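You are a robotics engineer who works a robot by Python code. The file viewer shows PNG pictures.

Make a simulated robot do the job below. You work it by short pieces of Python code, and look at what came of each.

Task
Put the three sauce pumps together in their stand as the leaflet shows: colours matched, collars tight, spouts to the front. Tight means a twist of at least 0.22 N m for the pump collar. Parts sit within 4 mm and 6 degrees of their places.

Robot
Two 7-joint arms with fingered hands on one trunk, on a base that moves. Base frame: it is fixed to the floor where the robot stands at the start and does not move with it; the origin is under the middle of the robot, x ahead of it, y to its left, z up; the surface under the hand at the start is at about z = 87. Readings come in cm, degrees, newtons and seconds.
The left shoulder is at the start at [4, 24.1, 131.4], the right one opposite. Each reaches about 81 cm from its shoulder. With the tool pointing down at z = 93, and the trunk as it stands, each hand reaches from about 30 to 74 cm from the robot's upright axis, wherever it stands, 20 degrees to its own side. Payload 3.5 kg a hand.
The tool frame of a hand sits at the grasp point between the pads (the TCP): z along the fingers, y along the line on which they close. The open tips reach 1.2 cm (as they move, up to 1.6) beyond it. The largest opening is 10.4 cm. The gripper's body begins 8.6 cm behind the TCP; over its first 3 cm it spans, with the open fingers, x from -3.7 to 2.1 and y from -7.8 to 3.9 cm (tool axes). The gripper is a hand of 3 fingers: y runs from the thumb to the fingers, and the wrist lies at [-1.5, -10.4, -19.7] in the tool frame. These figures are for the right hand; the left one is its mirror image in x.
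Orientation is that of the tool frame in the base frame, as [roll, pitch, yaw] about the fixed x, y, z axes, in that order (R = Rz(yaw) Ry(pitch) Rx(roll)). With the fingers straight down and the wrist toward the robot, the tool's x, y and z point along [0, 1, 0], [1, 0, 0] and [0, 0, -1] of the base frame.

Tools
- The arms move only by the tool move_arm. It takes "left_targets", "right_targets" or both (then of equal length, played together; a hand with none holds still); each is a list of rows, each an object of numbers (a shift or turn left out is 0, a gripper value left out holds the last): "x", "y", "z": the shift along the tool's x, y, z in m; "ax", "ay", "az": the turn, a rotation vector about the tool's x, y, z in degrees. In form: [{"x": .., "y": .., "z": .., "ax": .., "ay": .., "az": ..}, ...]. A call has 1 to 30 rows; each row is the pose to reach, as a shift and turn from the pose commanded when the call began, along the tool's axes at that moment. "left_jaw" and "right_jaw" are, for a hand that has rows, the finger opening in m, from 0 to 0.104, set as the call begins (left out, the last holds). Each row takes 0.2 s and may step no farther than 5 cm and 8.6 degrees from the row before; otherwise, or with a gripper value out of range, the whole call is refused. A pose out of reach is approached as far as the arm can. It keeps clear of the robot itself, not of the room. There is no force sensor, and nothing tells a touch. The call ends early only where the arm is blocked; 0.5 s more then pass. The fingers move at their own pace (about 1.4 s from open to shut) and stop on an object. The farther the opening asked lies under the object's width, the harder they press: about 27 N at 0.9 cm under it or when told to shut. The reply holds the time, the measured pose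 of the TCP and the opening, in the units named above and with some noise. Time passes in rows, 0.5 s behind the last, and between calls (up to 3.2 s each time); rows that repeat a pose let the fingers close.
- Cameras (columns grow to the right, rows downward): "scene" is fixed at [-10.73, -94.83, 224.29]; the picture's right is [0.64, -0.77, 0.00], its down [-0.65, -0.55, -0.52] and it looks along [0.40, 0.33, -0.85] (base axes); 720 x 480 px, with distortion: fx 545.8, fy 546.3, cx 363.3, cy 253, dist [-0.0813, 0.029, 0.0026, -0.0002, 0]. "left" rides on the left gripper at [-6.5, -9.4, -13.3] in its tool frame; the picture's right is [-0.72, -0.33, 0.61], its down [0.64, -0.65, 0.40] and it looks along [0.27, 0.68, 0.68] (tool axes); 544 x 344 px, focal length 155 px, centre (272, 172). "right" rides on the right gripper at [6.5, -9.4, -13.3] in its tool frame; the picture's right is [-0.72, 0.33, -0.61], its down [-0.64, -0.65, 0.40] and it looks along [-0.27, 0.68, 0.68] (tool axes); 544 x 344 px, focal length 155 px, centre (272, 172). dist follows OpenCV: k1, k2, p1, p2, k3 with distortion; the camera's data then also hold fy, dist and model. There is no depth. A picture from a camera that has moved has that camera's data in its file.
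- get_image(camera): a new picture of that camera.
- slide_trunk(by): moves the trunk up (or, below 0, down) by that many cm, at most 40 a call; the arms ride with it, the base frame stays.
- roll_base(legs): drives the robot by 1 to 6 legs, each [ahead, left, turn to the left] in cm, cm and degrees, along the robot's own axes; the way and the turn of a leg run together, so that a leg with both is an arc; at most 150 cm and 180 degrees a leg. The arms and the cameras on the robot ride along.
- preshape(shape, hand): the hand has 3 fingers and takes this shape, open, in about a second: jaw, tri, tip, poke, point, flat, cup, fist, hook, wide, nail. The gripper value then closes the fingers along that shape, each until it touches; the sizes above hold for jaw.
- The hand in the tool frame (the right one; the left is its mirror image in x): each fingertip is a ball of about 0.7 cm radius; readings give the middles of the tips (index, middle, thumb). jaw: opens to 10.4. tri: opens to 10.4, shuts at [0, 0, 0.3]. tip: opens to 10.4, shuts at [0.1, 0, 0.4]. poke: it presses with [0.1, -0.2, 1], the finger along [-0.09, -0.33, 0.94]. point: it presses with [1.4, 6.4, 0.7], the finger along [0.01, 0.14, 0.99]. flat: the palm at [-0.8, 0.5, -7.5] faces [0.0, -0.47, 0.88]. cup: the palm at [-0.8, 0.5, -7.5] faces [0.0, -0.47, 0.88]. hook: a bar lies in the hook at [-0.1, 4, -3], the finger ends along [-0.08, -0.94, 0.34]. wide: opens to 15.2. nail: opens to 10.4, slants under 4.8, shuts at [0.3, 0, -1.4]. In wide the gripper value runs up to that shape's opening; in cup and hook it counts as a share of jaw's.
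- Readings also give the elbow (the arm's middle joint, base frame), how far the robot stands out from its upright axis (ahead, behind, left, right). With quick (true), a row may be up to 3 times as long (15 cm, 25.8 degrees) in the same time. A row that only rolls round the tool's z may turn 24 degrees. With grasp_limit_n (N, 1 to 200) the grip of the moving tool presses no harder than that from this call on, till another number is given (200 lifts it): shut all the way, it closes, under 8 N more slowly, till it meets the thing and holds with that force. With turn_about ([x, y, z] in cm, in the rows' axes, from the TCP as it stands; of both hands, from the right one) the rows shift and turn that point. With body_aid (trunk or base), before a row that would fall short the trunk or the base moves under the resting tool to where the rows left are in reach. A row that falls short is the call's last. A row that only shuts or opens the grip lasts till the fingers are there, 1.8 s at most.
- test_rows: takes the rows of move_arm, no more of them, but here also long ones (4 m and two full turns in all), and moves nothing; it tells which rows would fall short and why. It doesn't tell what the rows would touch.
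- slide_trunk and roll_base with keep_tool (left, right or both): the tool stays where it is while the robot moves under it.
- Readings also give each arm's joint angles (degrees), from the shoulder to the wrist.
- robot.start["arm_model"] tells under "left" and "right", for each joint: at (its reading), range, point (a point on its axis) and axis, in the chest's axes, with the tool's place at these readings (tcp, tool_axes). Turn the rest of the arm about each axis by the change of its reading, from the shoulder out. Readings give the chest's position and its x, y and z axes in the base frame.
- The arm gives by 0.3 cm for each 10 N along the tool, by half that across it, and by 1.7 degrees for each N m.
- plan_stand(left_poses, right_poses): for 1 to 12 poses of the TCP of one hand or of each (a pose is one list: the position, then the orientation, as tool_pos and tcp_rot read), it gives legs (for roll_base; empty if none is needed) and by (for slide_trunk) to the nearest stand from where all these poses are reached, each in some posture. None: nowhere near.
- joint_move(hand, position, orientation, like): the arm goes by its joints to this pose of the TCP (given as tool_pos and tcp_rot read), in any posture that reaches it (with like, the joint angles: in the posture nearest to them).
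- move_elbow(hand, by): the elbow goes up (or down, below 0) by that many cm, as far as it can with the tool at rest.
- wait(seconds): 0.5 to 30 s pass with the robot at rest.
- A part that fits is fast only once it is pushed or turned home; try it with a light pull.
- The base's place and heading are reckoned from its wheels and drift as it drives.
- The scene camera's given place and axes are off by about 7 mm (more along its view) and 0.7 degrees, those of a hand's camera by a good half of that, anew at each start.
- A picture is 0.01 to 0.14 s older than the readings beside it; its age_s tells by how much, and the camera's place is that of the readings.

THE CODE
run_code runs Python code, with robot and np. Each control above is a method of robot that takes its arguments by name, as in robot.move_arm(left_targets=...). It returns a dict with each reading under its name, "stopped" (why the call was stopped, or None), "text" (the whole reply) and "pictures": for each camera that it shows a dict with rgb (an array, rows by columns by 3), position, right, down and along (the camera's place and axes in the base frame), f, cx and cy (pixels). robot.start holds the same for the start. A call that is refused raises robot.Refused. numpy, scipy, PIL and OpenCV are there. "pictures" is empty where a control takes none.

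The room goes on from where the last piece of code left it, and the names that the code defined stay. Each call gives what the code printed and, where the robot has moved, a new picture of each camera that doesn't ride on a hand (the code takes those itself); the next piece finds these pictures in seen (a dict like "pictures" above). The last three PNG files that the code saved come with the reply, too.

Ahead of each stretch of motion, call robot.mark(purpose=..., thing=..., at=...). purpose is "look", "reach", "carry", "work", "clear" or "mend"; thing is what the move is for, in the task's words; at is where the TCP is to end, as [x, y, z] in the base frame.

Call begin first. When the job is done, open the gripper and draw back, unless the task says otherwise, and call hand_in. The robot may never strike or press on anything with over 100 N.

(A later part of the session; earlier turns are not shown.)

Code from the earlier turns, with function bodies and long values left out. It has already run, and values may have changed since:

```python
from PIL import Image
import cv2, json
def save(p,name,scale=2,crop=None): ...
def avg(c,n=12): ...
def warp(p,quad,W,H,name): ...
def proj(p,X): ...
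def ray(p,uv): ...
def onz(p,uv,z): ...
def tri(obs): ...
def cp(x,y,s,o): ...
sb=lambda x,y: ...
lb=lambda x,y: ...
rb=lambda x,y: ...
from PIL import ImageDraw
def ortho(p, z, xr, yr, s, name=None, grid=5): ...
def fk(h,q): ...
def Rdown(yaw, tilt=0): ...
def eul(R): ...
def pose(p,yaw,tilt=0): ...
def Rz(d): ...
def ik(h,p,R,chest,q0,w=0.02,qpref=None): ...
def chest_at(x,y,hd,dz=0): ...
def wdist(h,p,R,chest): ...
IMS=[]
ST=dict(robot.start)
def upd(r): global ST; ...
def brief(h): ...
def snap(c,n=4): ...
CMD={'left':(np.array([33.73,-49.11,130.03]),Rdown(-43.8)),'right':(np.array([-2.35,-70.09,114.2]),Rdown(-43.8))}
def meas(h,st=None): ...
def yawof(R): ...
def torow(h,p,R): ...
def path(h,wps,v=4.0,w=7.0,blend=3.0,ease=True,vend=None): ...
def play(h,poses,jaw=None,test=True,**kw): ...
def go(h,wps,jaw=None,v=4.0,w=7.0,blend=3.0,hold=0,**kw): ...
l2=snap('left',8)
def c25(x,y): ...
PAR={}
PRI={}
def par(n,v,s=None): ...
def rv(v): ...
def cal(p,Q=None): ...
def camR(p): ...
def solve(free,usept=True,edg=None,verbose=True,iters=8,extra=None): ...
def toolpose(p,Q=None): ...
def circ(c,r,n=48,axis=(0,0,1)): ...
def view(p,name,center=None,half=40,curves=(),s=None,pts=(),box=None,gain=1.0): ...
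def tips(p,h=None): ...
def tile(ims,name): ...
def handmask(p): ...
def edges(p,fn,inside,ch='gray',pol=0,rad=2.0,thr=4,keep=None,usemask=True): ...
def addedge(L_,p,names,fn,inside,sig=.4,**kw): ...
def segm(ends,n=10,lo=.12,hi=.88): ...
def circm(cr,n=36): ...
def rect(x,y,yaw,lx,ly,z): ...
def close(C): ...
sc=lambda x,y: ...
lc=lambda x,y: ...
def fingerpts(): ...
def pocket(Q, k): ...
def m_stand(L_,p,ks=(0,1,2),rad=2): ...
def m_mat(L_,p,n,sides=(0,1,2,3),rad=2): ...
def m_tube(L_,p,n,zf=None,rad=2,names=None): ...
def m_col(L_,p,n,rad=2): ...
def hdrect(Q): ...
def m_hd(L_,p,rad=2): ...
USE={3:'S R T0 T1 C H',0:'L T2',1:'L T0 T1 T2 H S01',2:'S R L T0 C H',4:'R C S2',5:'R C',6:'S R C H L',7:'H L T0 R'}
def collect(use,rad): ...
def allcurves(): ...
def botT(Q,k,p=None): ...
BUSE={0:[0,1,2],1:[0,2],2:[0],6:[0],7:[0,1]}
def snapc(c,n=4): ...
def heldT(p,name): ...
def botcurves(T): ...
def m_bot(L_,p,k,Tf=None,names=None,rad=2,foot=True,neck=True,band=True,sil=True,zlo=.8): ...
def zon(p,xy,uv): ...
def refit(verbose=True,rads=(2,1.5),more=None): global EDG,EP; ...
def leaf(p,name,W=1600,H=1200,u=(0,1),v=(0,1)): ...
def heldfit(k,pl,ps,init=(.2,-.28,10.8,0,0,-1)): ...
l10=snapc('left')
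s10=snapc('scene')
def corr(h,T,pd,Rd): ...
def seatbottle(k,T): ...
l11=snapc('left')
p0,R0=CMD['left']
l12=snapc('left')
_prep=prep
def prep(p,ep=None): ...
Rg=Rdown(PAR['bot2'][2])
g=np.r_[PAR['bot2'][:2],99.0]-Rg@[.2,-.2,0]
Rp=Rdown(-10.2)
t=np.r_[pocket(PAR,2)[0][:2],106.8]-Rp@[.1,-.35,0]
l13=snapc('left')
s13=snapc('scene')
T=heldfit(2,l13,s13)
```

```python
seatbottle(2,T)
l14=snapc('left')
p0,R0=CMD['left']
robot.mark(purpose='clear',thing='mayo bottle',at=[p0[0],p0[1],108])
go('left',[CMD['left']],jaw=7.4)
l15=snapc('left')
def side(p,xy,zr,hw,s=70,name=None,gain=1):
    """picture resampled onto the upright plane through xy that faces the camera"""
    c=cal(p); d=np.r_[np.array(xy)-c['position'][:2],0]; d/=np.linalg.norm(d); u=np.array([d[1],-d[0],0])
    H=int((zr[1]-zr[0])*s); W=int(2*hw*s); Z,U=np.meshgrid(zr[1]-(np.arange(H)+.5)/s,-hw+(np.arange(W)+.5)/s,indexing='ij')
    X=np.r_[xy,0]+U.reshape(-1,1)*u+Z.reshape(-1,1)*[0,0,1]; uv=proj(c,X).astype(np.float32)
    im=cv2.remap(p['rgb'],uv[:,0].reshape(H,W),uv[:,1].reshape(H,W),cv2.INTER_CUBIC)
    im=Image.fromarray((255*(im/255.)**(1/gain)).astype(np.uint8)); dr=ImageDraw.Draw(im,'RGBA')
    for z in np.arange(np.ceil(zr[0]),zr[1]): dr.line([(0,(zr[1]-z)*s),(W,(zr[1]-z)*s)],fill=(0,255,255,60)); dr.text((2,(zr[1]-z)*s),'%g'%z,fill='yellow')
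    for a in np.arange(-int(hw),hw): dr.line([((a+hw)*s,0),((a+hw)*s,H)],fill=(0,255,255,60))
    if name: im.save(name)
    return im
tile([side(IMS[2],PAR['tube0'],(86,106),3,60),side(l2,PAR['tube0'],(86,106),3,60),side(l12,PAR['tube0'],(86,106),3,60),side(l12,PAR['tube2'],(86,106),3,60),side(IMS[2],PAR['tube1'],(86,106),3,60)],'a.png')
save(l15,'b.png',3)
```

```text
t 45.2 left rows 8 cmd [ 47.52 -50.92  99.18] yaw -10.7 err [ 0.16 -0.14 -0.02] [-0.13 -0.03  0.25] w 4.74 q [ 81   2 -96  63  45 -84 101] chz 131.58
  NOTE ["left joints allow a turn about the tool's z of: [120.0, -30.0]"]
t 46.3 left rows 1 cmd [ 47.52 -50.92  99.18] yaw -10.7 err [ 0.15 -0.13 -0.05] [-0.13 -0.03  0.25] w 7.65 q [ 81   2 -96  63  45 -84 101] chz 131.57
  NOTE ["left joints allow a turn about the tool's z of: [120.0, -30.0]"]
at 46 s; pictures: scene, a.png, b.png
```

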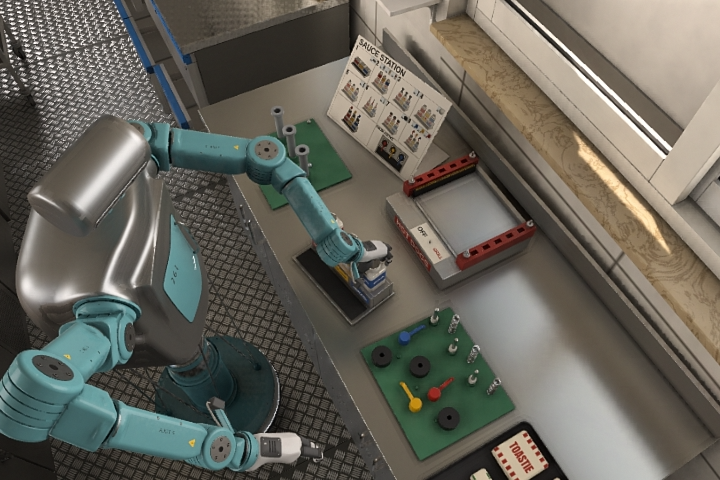

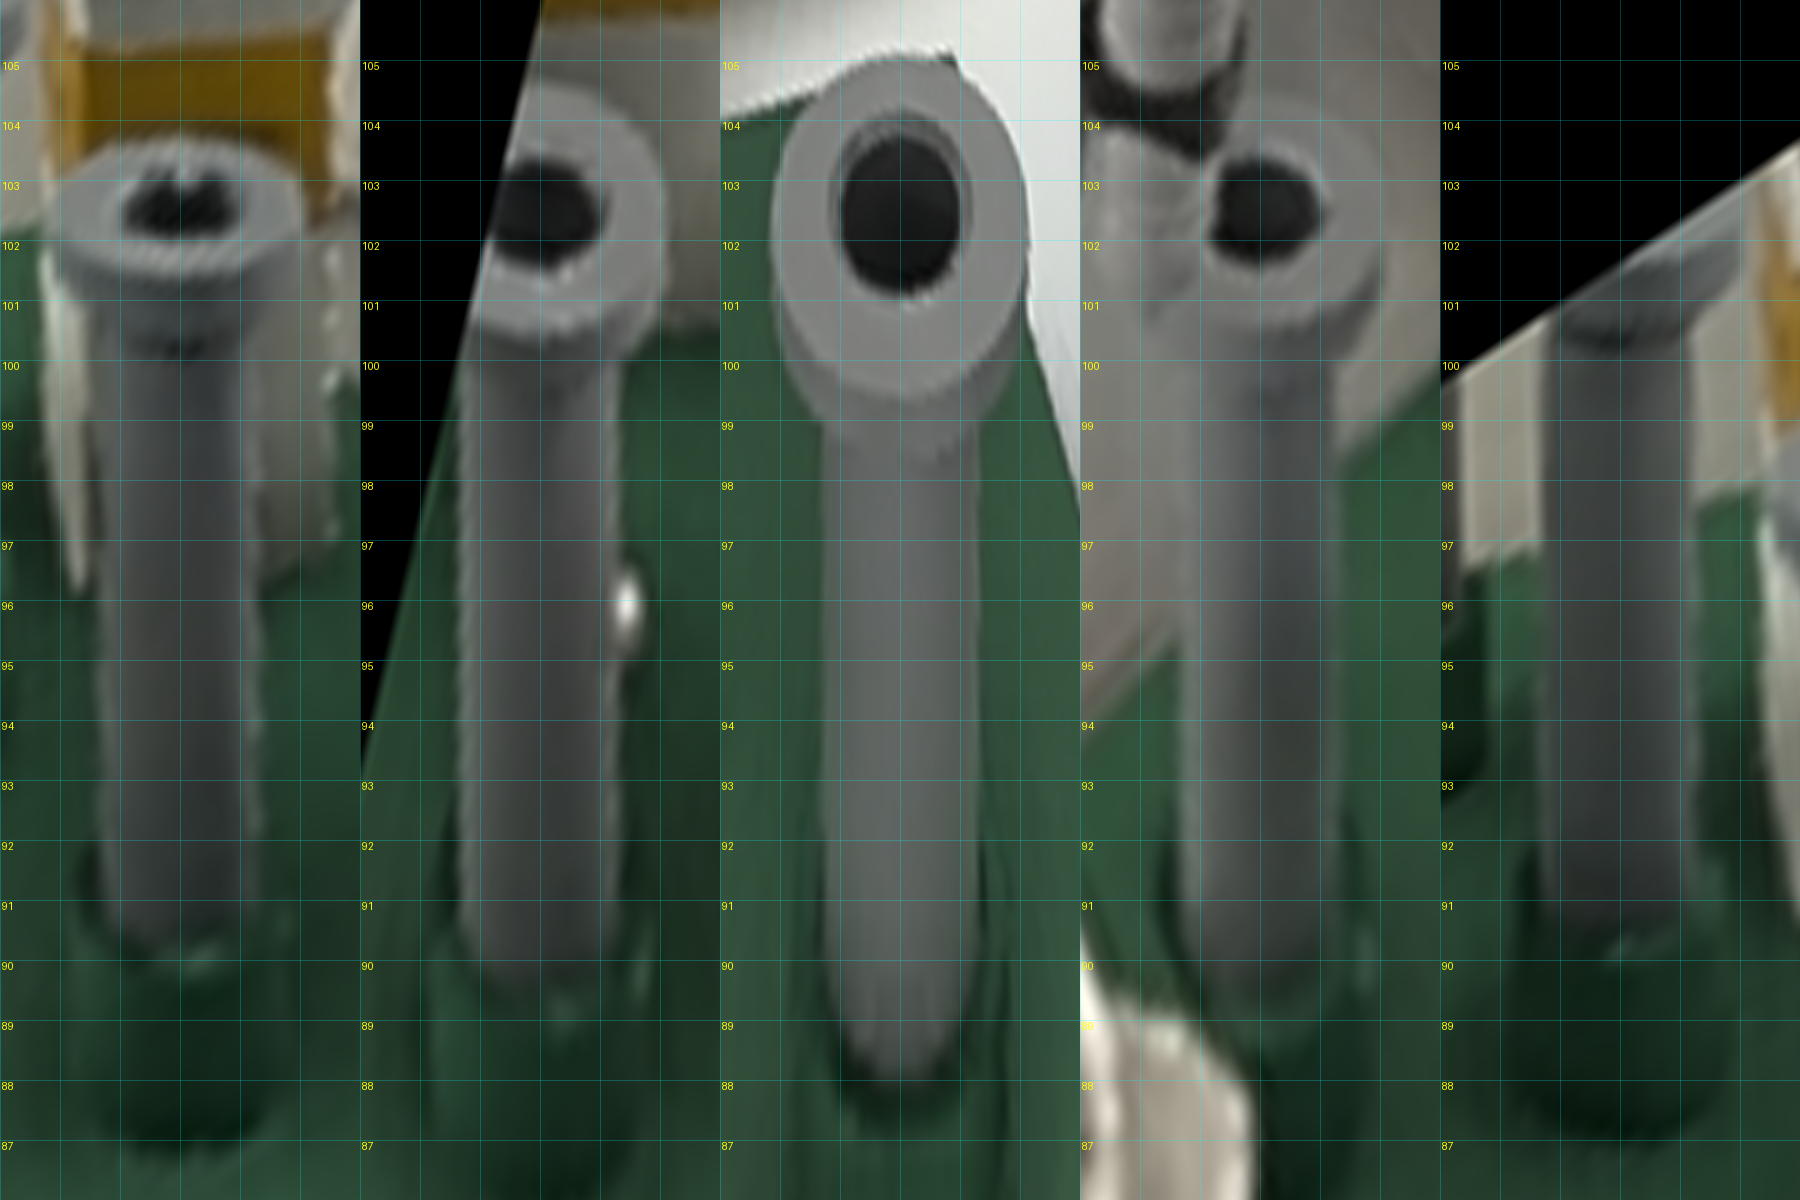

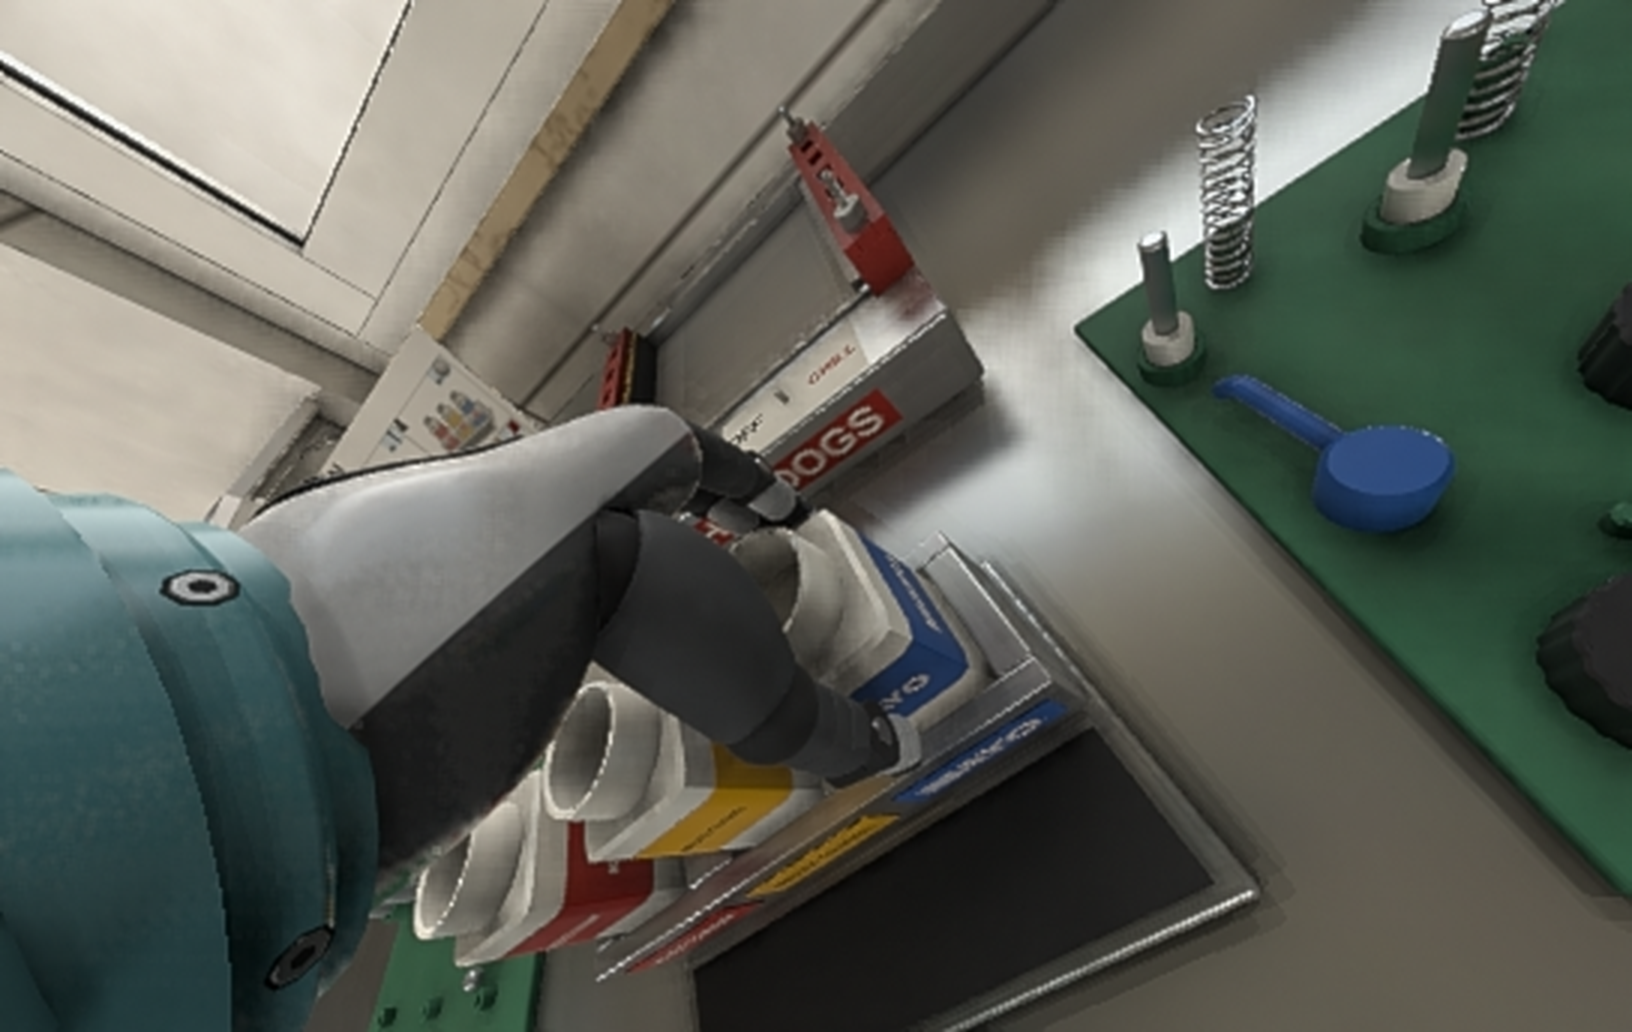

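```python
Rg=Rdown(-30); g=np.r_[PAR['tube0'],102.35]-Rg@[.15,-.2,0]
robot.mark(purpose='reach',thing='pump tube',at=g.tolist())
go('left',[(p0+[0,0,9.5],R0),(g+[0,0,5.5],Rg),(g,Rg)])
l16=snapc('left'); s16=snapc('scene')
view(l16,'a.png',box=(215,130,365,290),curves=[circ(np.r_[PAR['tube0'],z],r) for z,r in((102.52,2.19),(102.52,1),(101.6,2.19))]+tips(l16),s=7)
print(ST['left_fingertips'])
```

```text
t 50.1 left rows 17 cmd [ 64.08  -9.5  102.35] yaw -30.0 err [ 0.04  0.08 -0.16] [-0.05 -0.09  0.2 ] w 7.61 q [ 81  91 -97 118  49 -48  58] chz 131.55
  NOTE ["left joints allow a turn about the tool's z of: [200.0, -130.0]"]
a.png box (215, 130, 365, 290) s 7
[[-0.66, 4.36, 0.41], [1.19, 4.38, 0.43], [-0.01, -4.5, 0.3]]
at 50 s; pictures: scene, a.png
```

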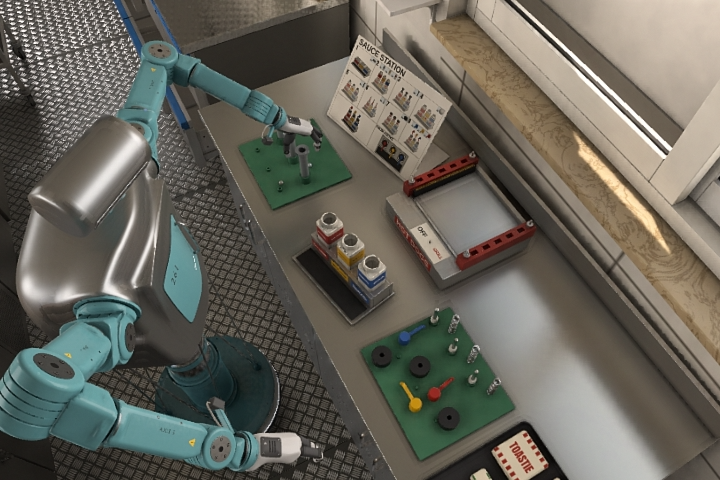

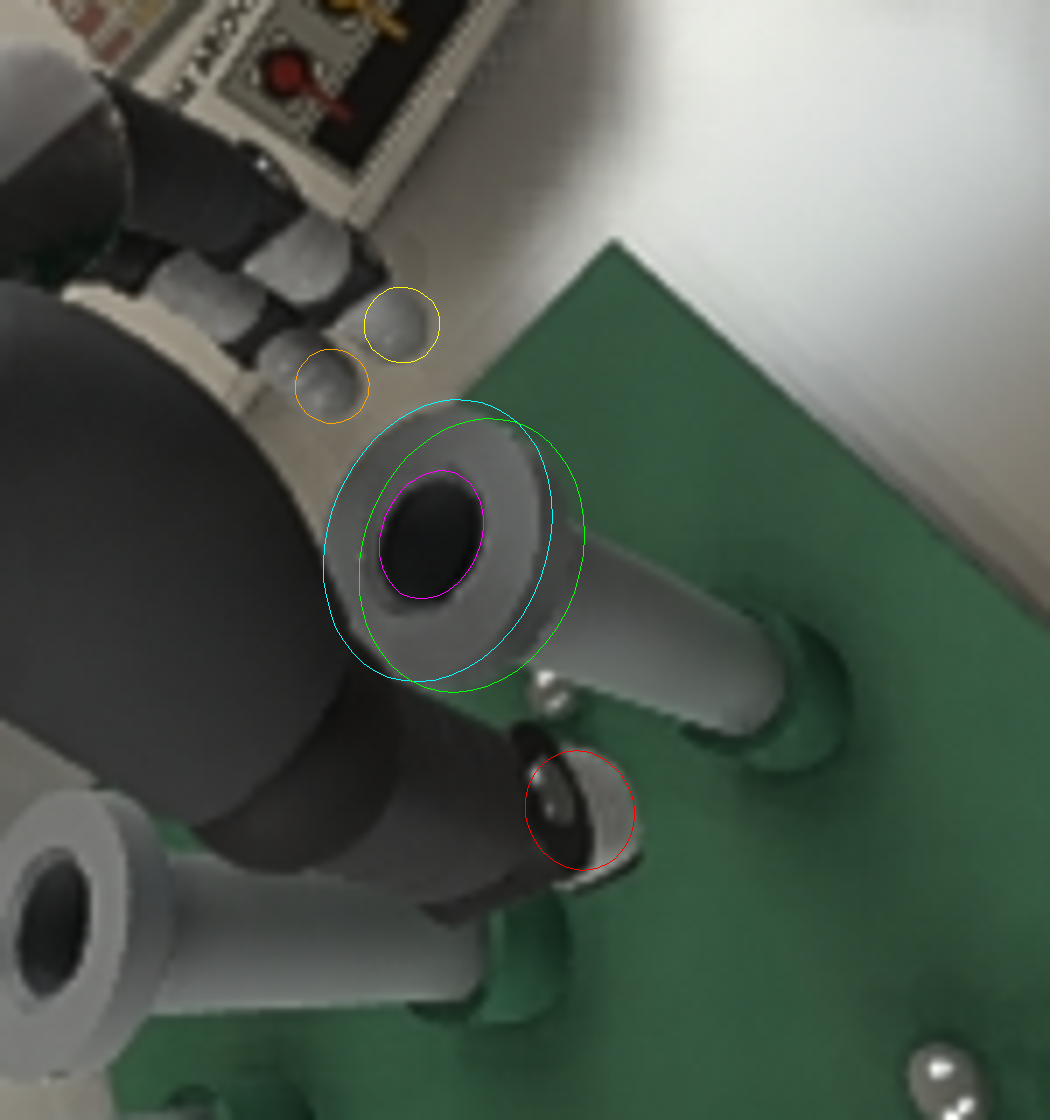

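```python
go('left',[(g,Rg)],jaw=0,grasp_limit_n=12)
print(ST['left_fingertips'])
l17=snapc('left')
view(l17,'a.png',box=(215,130,365,290),curves=[circ(np.r_[PAR['tube0'],z],r) for z,r in((102.52,2.19),(102.52,1),(101.6,2.19))]+tips(l17),s=7)
# necks of the seated bottles
for k in range(3): par('neck%d'%k,pocket(PAR,k)[0][:2])
par('neckz',[103.37],[.1])
def m_neck(L_,p,k,rad=2):
    fn,ins,U=circm(lambda Q:(np.r_[Q['neck%d'%k],Q['neckz'][0]],Q['botd'][5]),24)
    return list(addedge(L_,p,['neck%d'%k,'neckz'],fn,ins,pol=-1,rad=rad,thr=6,sig=.5))
for rad in(2,1.5):
    E=[]; o=sum([m_neck(E,s16,k,rad) for k in range(3)],[]); o2=sum([m_neck(E,l15,k,rad) for k in range(2)],[]); m_neck(E,l13,1,rad); m_neck(E,l10,0,rad)
    solve(['neck0','neck1','neck2','neckz'],usept=False,edg=E,verbose=rad==1.5)
print([pocket(PAR,k)[0] for k in range(3)])
view(s16,'b.png',center=[48.8,-42,100],half=55,curves=[circ(np.r_[PAR['neck%d'%k],PAR['neckz']],1.85) for k in range(3)]+[close(pocket(PAR,k)[1]) for k in range(3)],pts=o,s=10)
```

```text
t 52.2 left rows 1 cmd [ 64.08  -9.5  102.35] yaw -30.0 err [ 0.03  0.06 -0.15] [-0.05 -0.09  0.2 ] w 3.54 q [ 81  91 -97 118  49 -49  58] chz 131.55
  NOTE ["left joints allow a turn about the tool's z of: [200.0, -130.0]"]
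[[-0.61, 2.13, 0.39], [1.11, 2.25, 0.41], [0.02, -3.16, 0.27]]
a.png box (215, 130, 365, 290) s 7
n 131 med|r| 0.41
  neck0 [ 50.28 -32.97] +- [0.03 0.04]
  neck1 [ 48.77 -42.02] +- [0.03 0.03]
  neck2 [ 47.28 -50.76] +- [0.05 0.04]
  neckz [103.38] +- [0.02]
[array([ 50.28, -33.05,  94.18]), array([ 48.77, -41.91,  94.18]), array([ 47.26, -50.77,  94.18])]
b.png box (295, 191, 405, 301) s 10
at 52 s; pictures: scene, a.png, b.png
```

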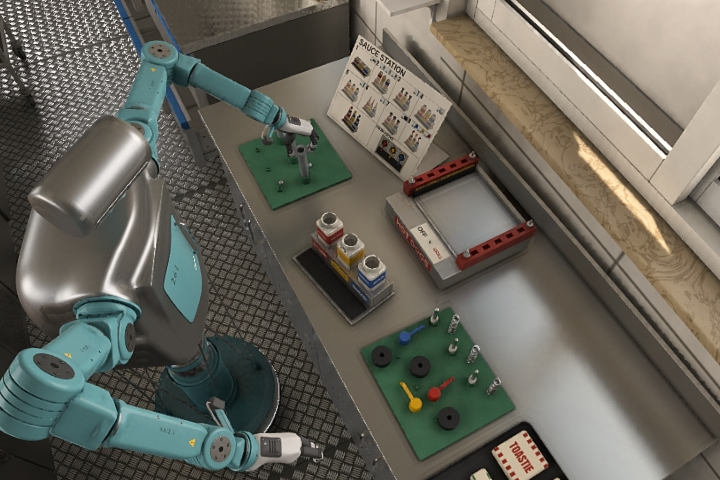

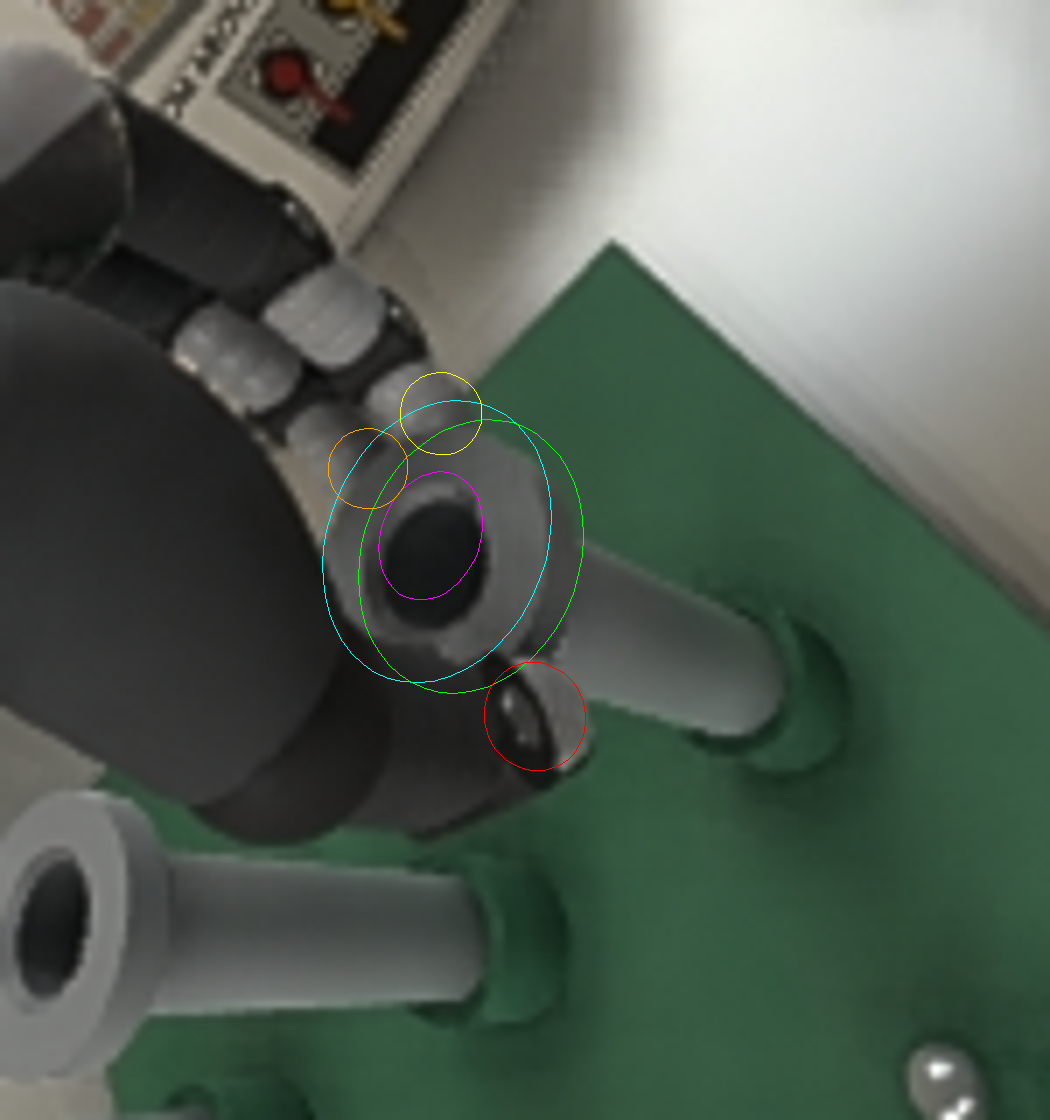

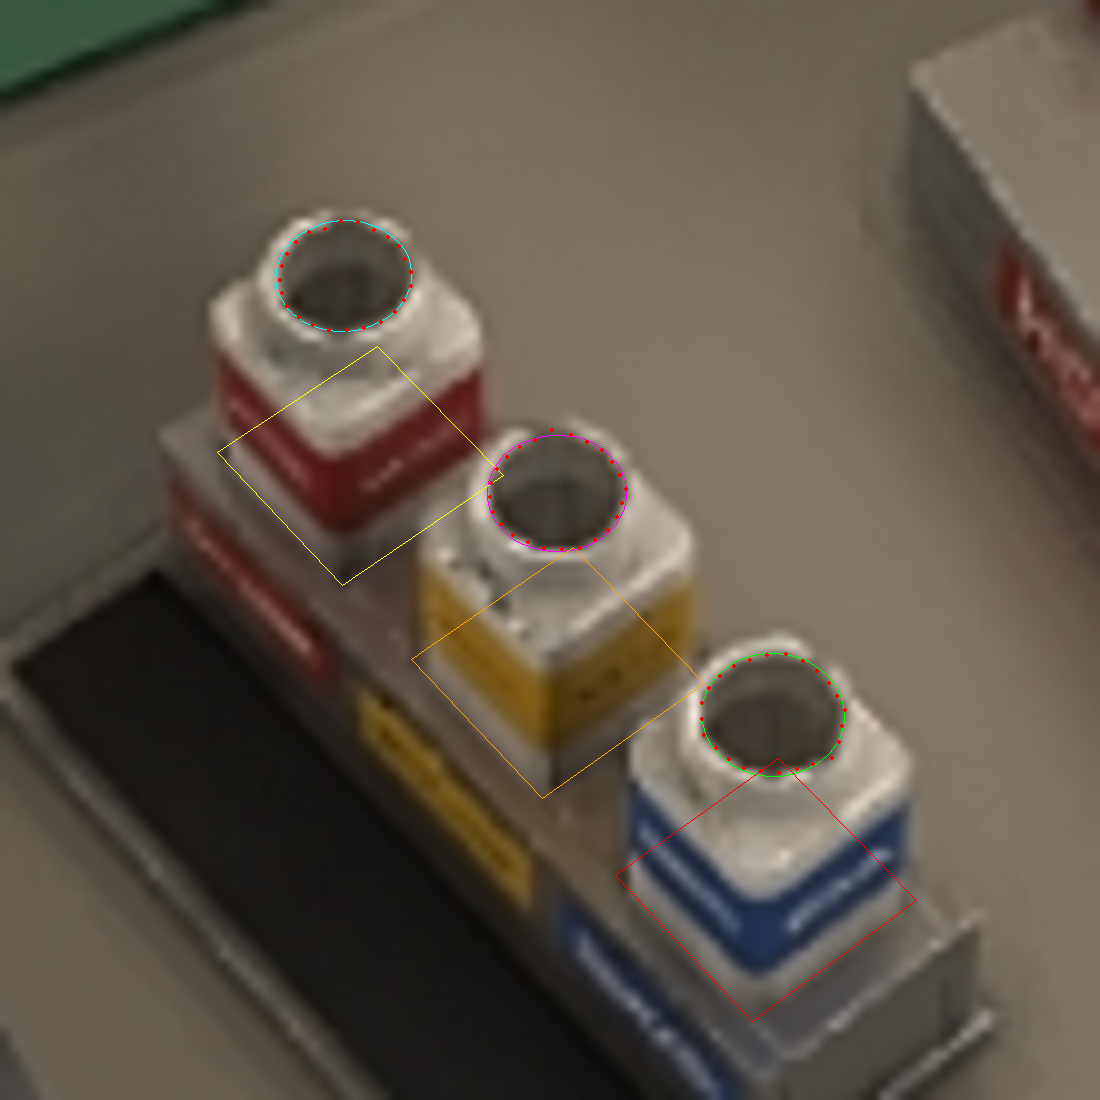

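```python
def axT(p,name):
    """held round part: origin and axes (z up along the part) in the base frame; par = origin in tool frame + two tilts"""
    def Tf(Q):
        t,R=toolpose(p,Q); d=Q[name]; return t+R@d[:3],R@rv([d[3],d[4],0])@Rdown(0).T
    return Tf
def m_sil(L_,p,Tf,names,rf,z0,z1,n=10,sides=(1,-1),**kw):
    out=[]
    for sg in sides:
        cpos=cal(p)['position']
        def ends(Q,sg=sg):
            t,R=Tf(Q); cl=R.T@(cpos-t); D=np.linalg.norm(cl[:2]); u=cl[:2]/D; r=rf(Q); a=r/D; o=r*(a*u+sg*np.sqrt(1-a*a)*np.array([-u[1],u[0]]))
            return np.array([[*o,z0],[*o,z1],[0,0,(z0+z1)/2]])@R.T+t
        out+=list(addedge(L_,p,names,*segm(ends,n,0,1),**kw))
    return out
def m_ring(L_,p,Tf,names,rf,zf,n=24,part=None,lim=.1,**kw):
    fn0,ins0,U=circm(lambda Q:(np.array([0,0,zf(Q)]),rf(Q)),n); t,R=Tf(PAR); cl=R.T@(cal(p)['position']-t); u=cl[:2]/np.linalg.norm(cl[:2])
    W=lambda Q,X:X@Tf(Q)[1].T+Tf(Q)[0]
    keep=None if part is None else (U[:,:2]@u>lim if part=='near' else U[:,:2]@u<-lim)
    return list(addedge(L_,p,names,lambda Q:W(Q,fn0(Q)),lambda Q:(ins0(Q)[0]@Tf(Q)[1].T,W(Q,ins0(Q)[1])),keep=keep,**kw))
def rings(T,zr): return [circ([0,0,z],r)@T[1].T+T[0] for z,r in zr]
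def silc(p,T,r,z0,z1):
    t,R=T; cl=R.T@(cal(p)['position']-t); D=np.linalg.norm(cl[:2]); u=cl[:2]/D; a=r/D
    return [np.array([[*o,z0],[*o,z1]])@R.T+t for o in [r*(a*u+sg*np.sqrt(1-a*a)*np.array([-u[1],u[0]])) for sg in(1,-1)]]
Rp=Rdown(-55); t=np.r_[PAR['neck2'],119.0]-Rp@[.2,-.5,0]
robot.mark(purpose='carry',thing='pump tube',at=[t[0],t[1],104.1])
go('left',[(g+[0,0,6.5],Rg),((58,-24,119.3),Rdown(-42)),(t,Rp)],v=3.3,blend=2.5)
print(ST['left_fingertips'])
l18=snapc('left'); s18=snapc('scene')
par('ht',[.2,-.55,-.25,0,0],[.3,.3,.1,4,4]); T=axT(l18,'ht')(PAR)
TUBE=[(0,2.19),(0,1),(-.9,2.19),(-14.3,1.3)]
nk=[circ(np.r_[PAR['neck%d'%k],PAR['neckz']],1.85) for k in range(3)]
tile([view(l18,None,box=(245,160,375,290),curves=rings(T,TUBE)+silc(l18,T,1.3,-14.3,-1)+nk,s=7),view(s18,None,center=T[0]-[0,0,7],half=45,curves=rings(T,TUBE)+silc(s18,T,1.3,-14.3,-1)+nk,s=10)],'a.png')
```

```text
t 56.3 left rows 18 cmd [ 47.4  -51.28 119.  ] yaw -55.0 err [-0.   -0.03  0.18] [0.22 0.03 0.1 ] w 3.14 q [101  18 -87  80  67 -74  54] chz 131.54
  NOTE ["left joints allow a turn about the tool's z of: [80.0, -80.0]"]
[[-0.6, 2.0, 0.41], [1.11, 2.25, 0.41], [-0.04, -2.78, 0.29]]
at 56 s; pictures: scene, a.png
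```

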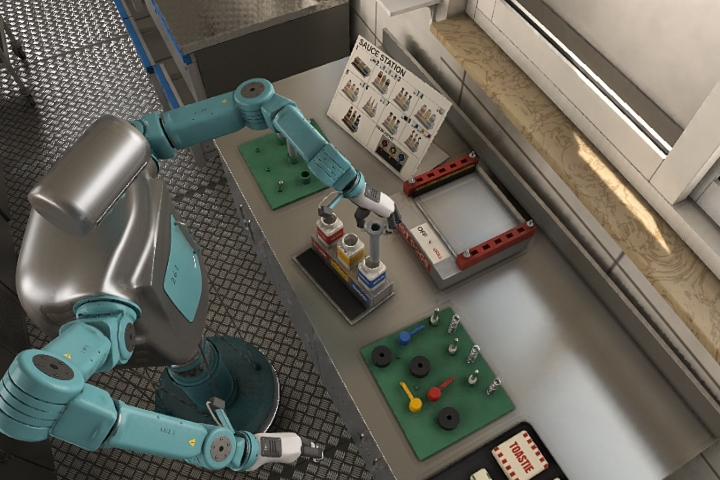

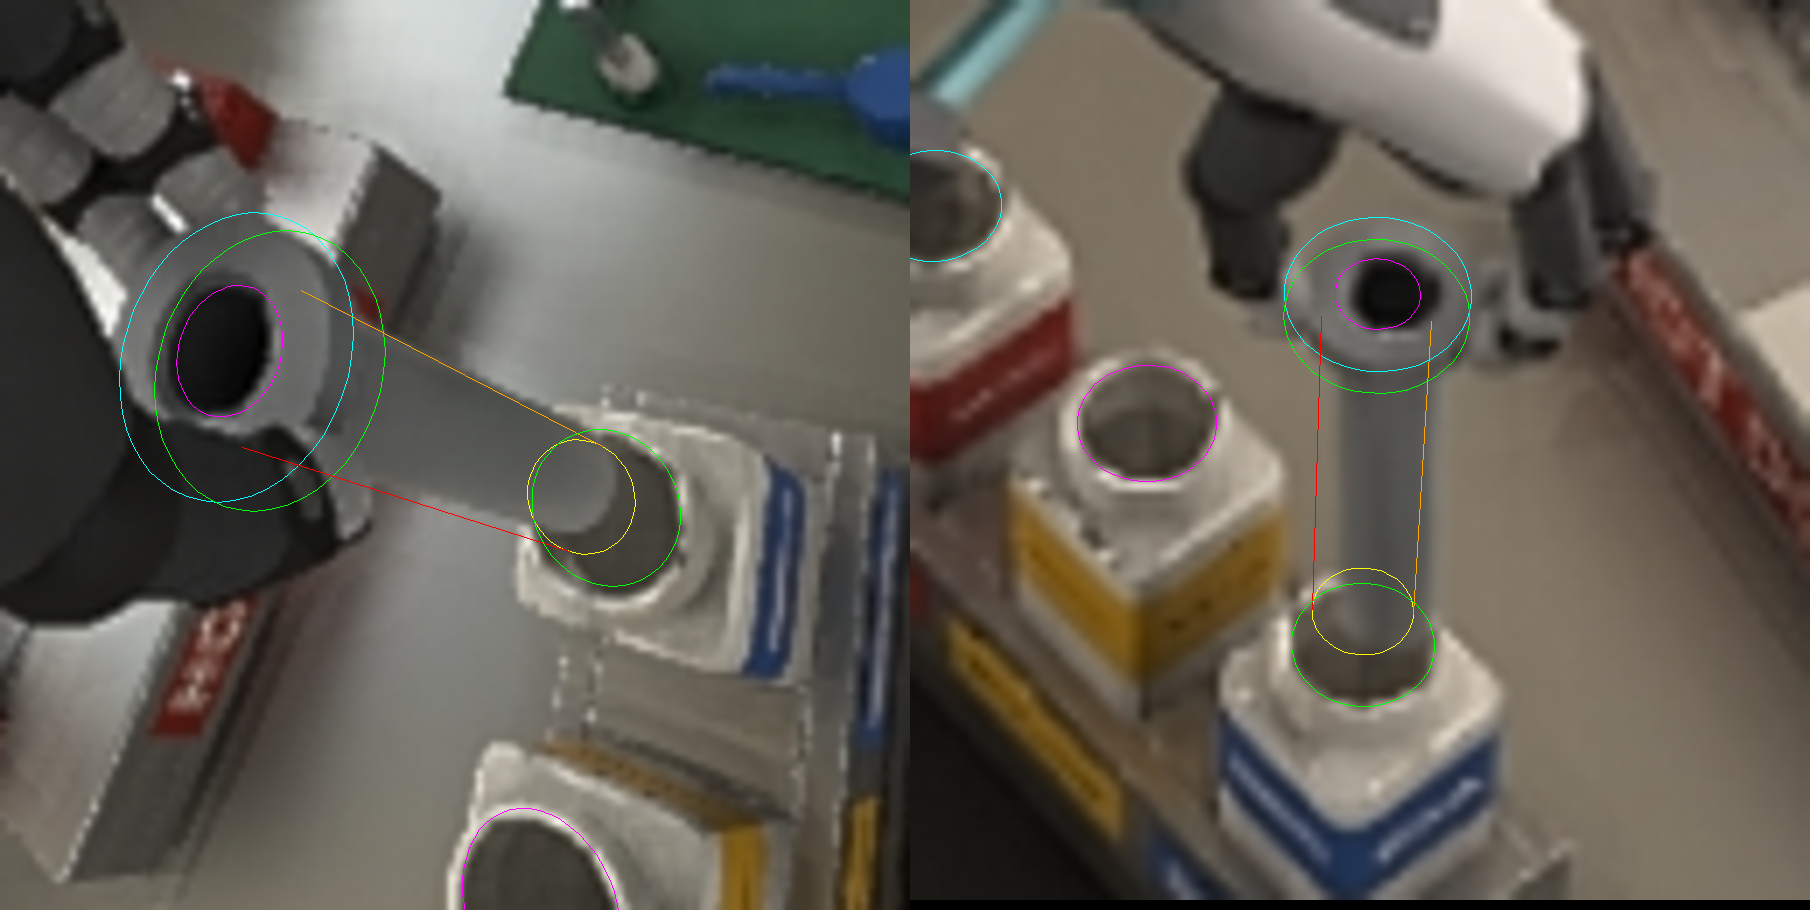

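```python
par('tubeL',[14.0,1.3],[.5,.05])
def tubefit(n,pl,ps,init,done=(),rads=(3,2.5,2,1.5)):
    par(n,init,[.4,.4,.15,4,4]); Tf=axT(pl,n); nm=[n,'im%d'%pl['id'],'tubeL']
    for rad in rads:
        E=[]; o=[]
        for p in (pl,ps):
            q=m_ring(E,p,Tf,nm,lambda Q:1.0,lambda Q:0,pol=-1,rad=rad,thr=6,sig=.4)
            q+=m_sil(E,p,Tf,nm,lambda Q:Q['tubeL'][1],-13,-4.5,12,rad=rad,thr=2.5,sig=.4)
            if p is pl: q+=m_ring(E,p,Tf,nm,lambda Q:Q['tubeL'][1],lambda Q:-Q['tubeL'][0],part='near',rad=rad,thr=2.5,sig=.4)
            o.append(q)
        for k in range(3):
            if k not in done and k!=tgt: o[0]+=m_neck(E,pl,k,1.5)
        m_mat(E,pl,'matR'); m_hd(E,pl); o[0]+=m_col(E,pl,'col0')
        solve(nm,usept=False,edg=E,verbose=rad==rads[-1])
    T=Tf(PAR); TB=[(0,2.19),(0,1),(-.9,2.19),(-PAR['tubeL'][0],1.3)]; nk=[circ(np.r_[PAR['neck%d'%k],PAR['neckz']],1.85) for k in range(3)]
    tile([view(pl,None,box=(245,160,375,290),curves=rings(T,TB)+nk,pts=o[0],s=7),view(ps,None,center=T[0]-[0,0,7],half=45,curves=rings(T,TB)+silc(ps,T,1.3,-14,-1)+nk,pts=o[1],s=10)],'a.png')
    print('top',T[0],'axis',T[1][:,2]*57.3,'foot',T[0]-PAR['tubeL'][0]*T[1][:,2],'neck',PAR['neck%d'%tgt]); return T
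tgt=2; T=tubefit('ht',l18,s18,[.3,-.25,-.3,-1.2,0])
```

```text
n 243 med|r| 0.34
  ht [ 0.4  -0.33 -0.15 -0.33 -1.49] +- [0.03 0.03 0.06 0.22 0.22]
  tubeL [13.3   1.24] +- [0.16 0.01]
top [ 47.58 -50.99 119.18] axis [ 1.16  1.01 57.28] foot [ 47.31 -51.22 105.88] neck [ 47.28 -50.76]
at 56 s; pictures: a.png
```

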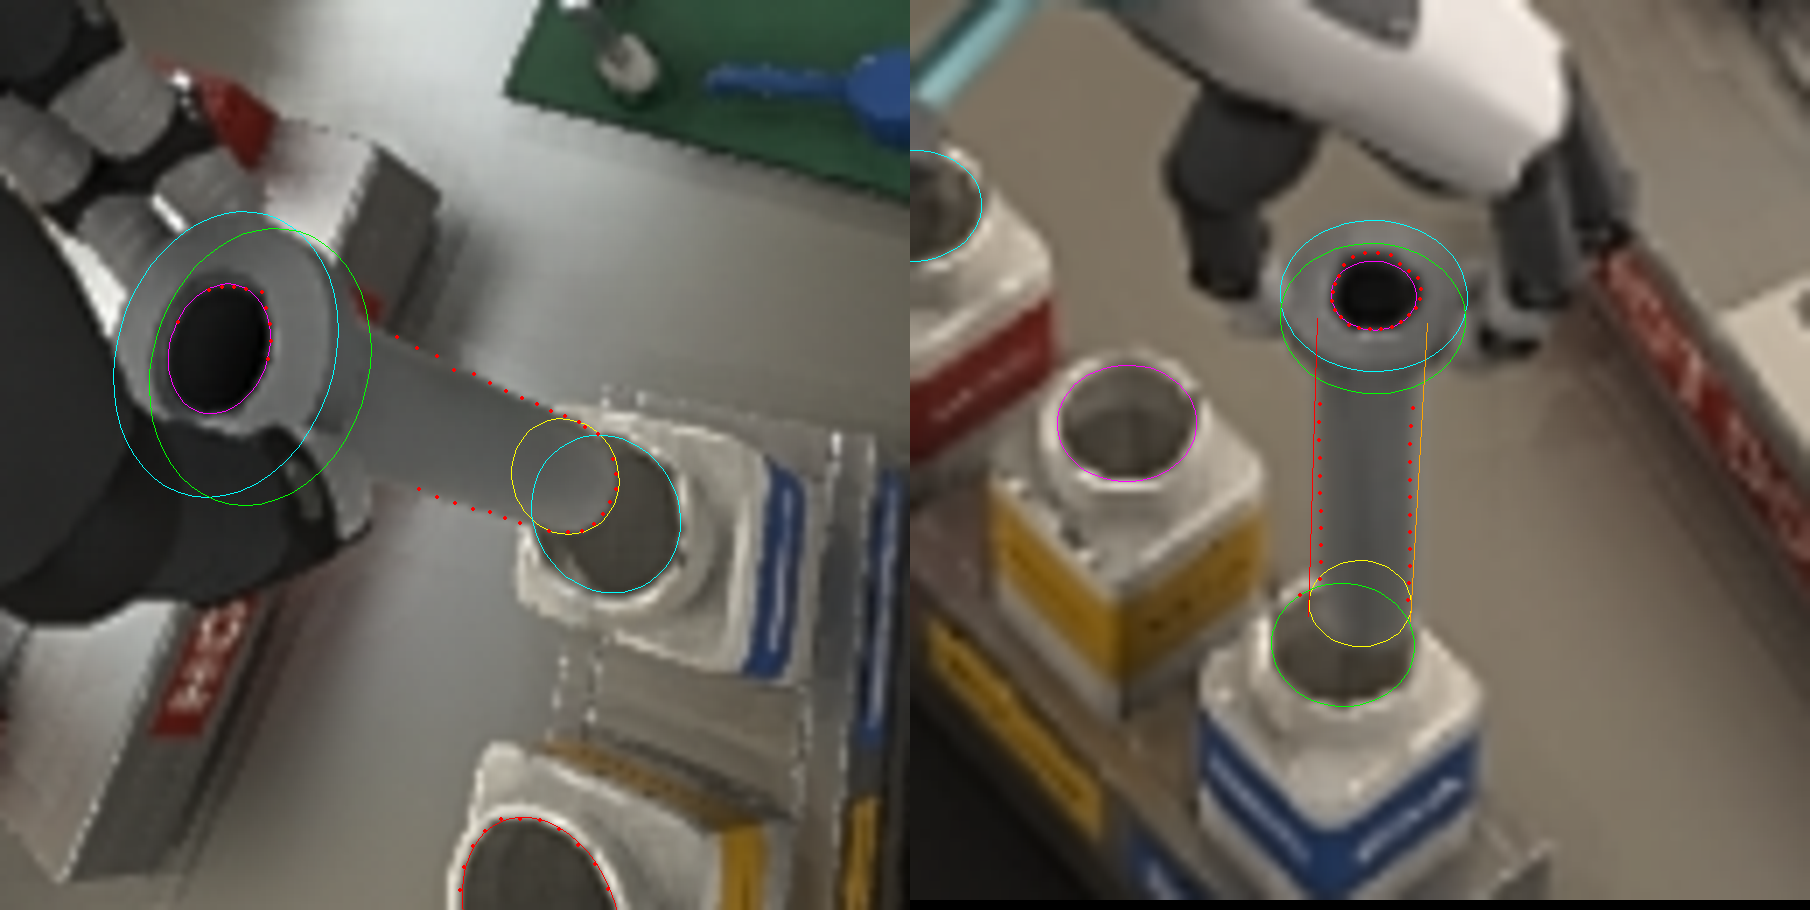

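```python
def upright(T):
    z=T[1][:,2]; ax=np.cross(z,[0,0,1]); return rv(np.degrees(ax))@T[1]
def seat(h,T,xy,zs,Rd=None,**kw):
    Rd=upright(T) if Rd is None else Rd
    return play(h,[corr(h,T,np.r_[xy,z],Rd) for z in zs],**kw)
seat('left',T,PAR['neck2'],(118.6,117.4,115.8,113.3,110.5,107.8,105.8,104.7,104.25))
l19=snapc('left'); s19=snapc('scene'); T=axT(l19,'ht')(PAR)
TB=[(0,2.19),(0,1),(-.9,2.19)]
tile([view(l19,None,box=(245,160,375,290),curves=rings(T,TB)+nk,s=7),view(s19,None,center=T[0],half=45,curves=rings(T,TB)+nk,s=10)],'a.png'); print(T[0])
```

```text
t 58.5 left rows 9 cmd [ 47.1  -51.05 104.07] yaw -55.0 err [ 0.02 -0.19  0.1 ] [-0.06 -0.01  0.1 ] w 3.27 q [ 87  17 -96  80  52 -63  63] chz 131.76
  NOTE ["left joints allow a turn about the tool's z of: [80.0, -80.0]"]
[ 47.25 -50.61 104.28]
at 59 s; pictures: scene, a.png
```

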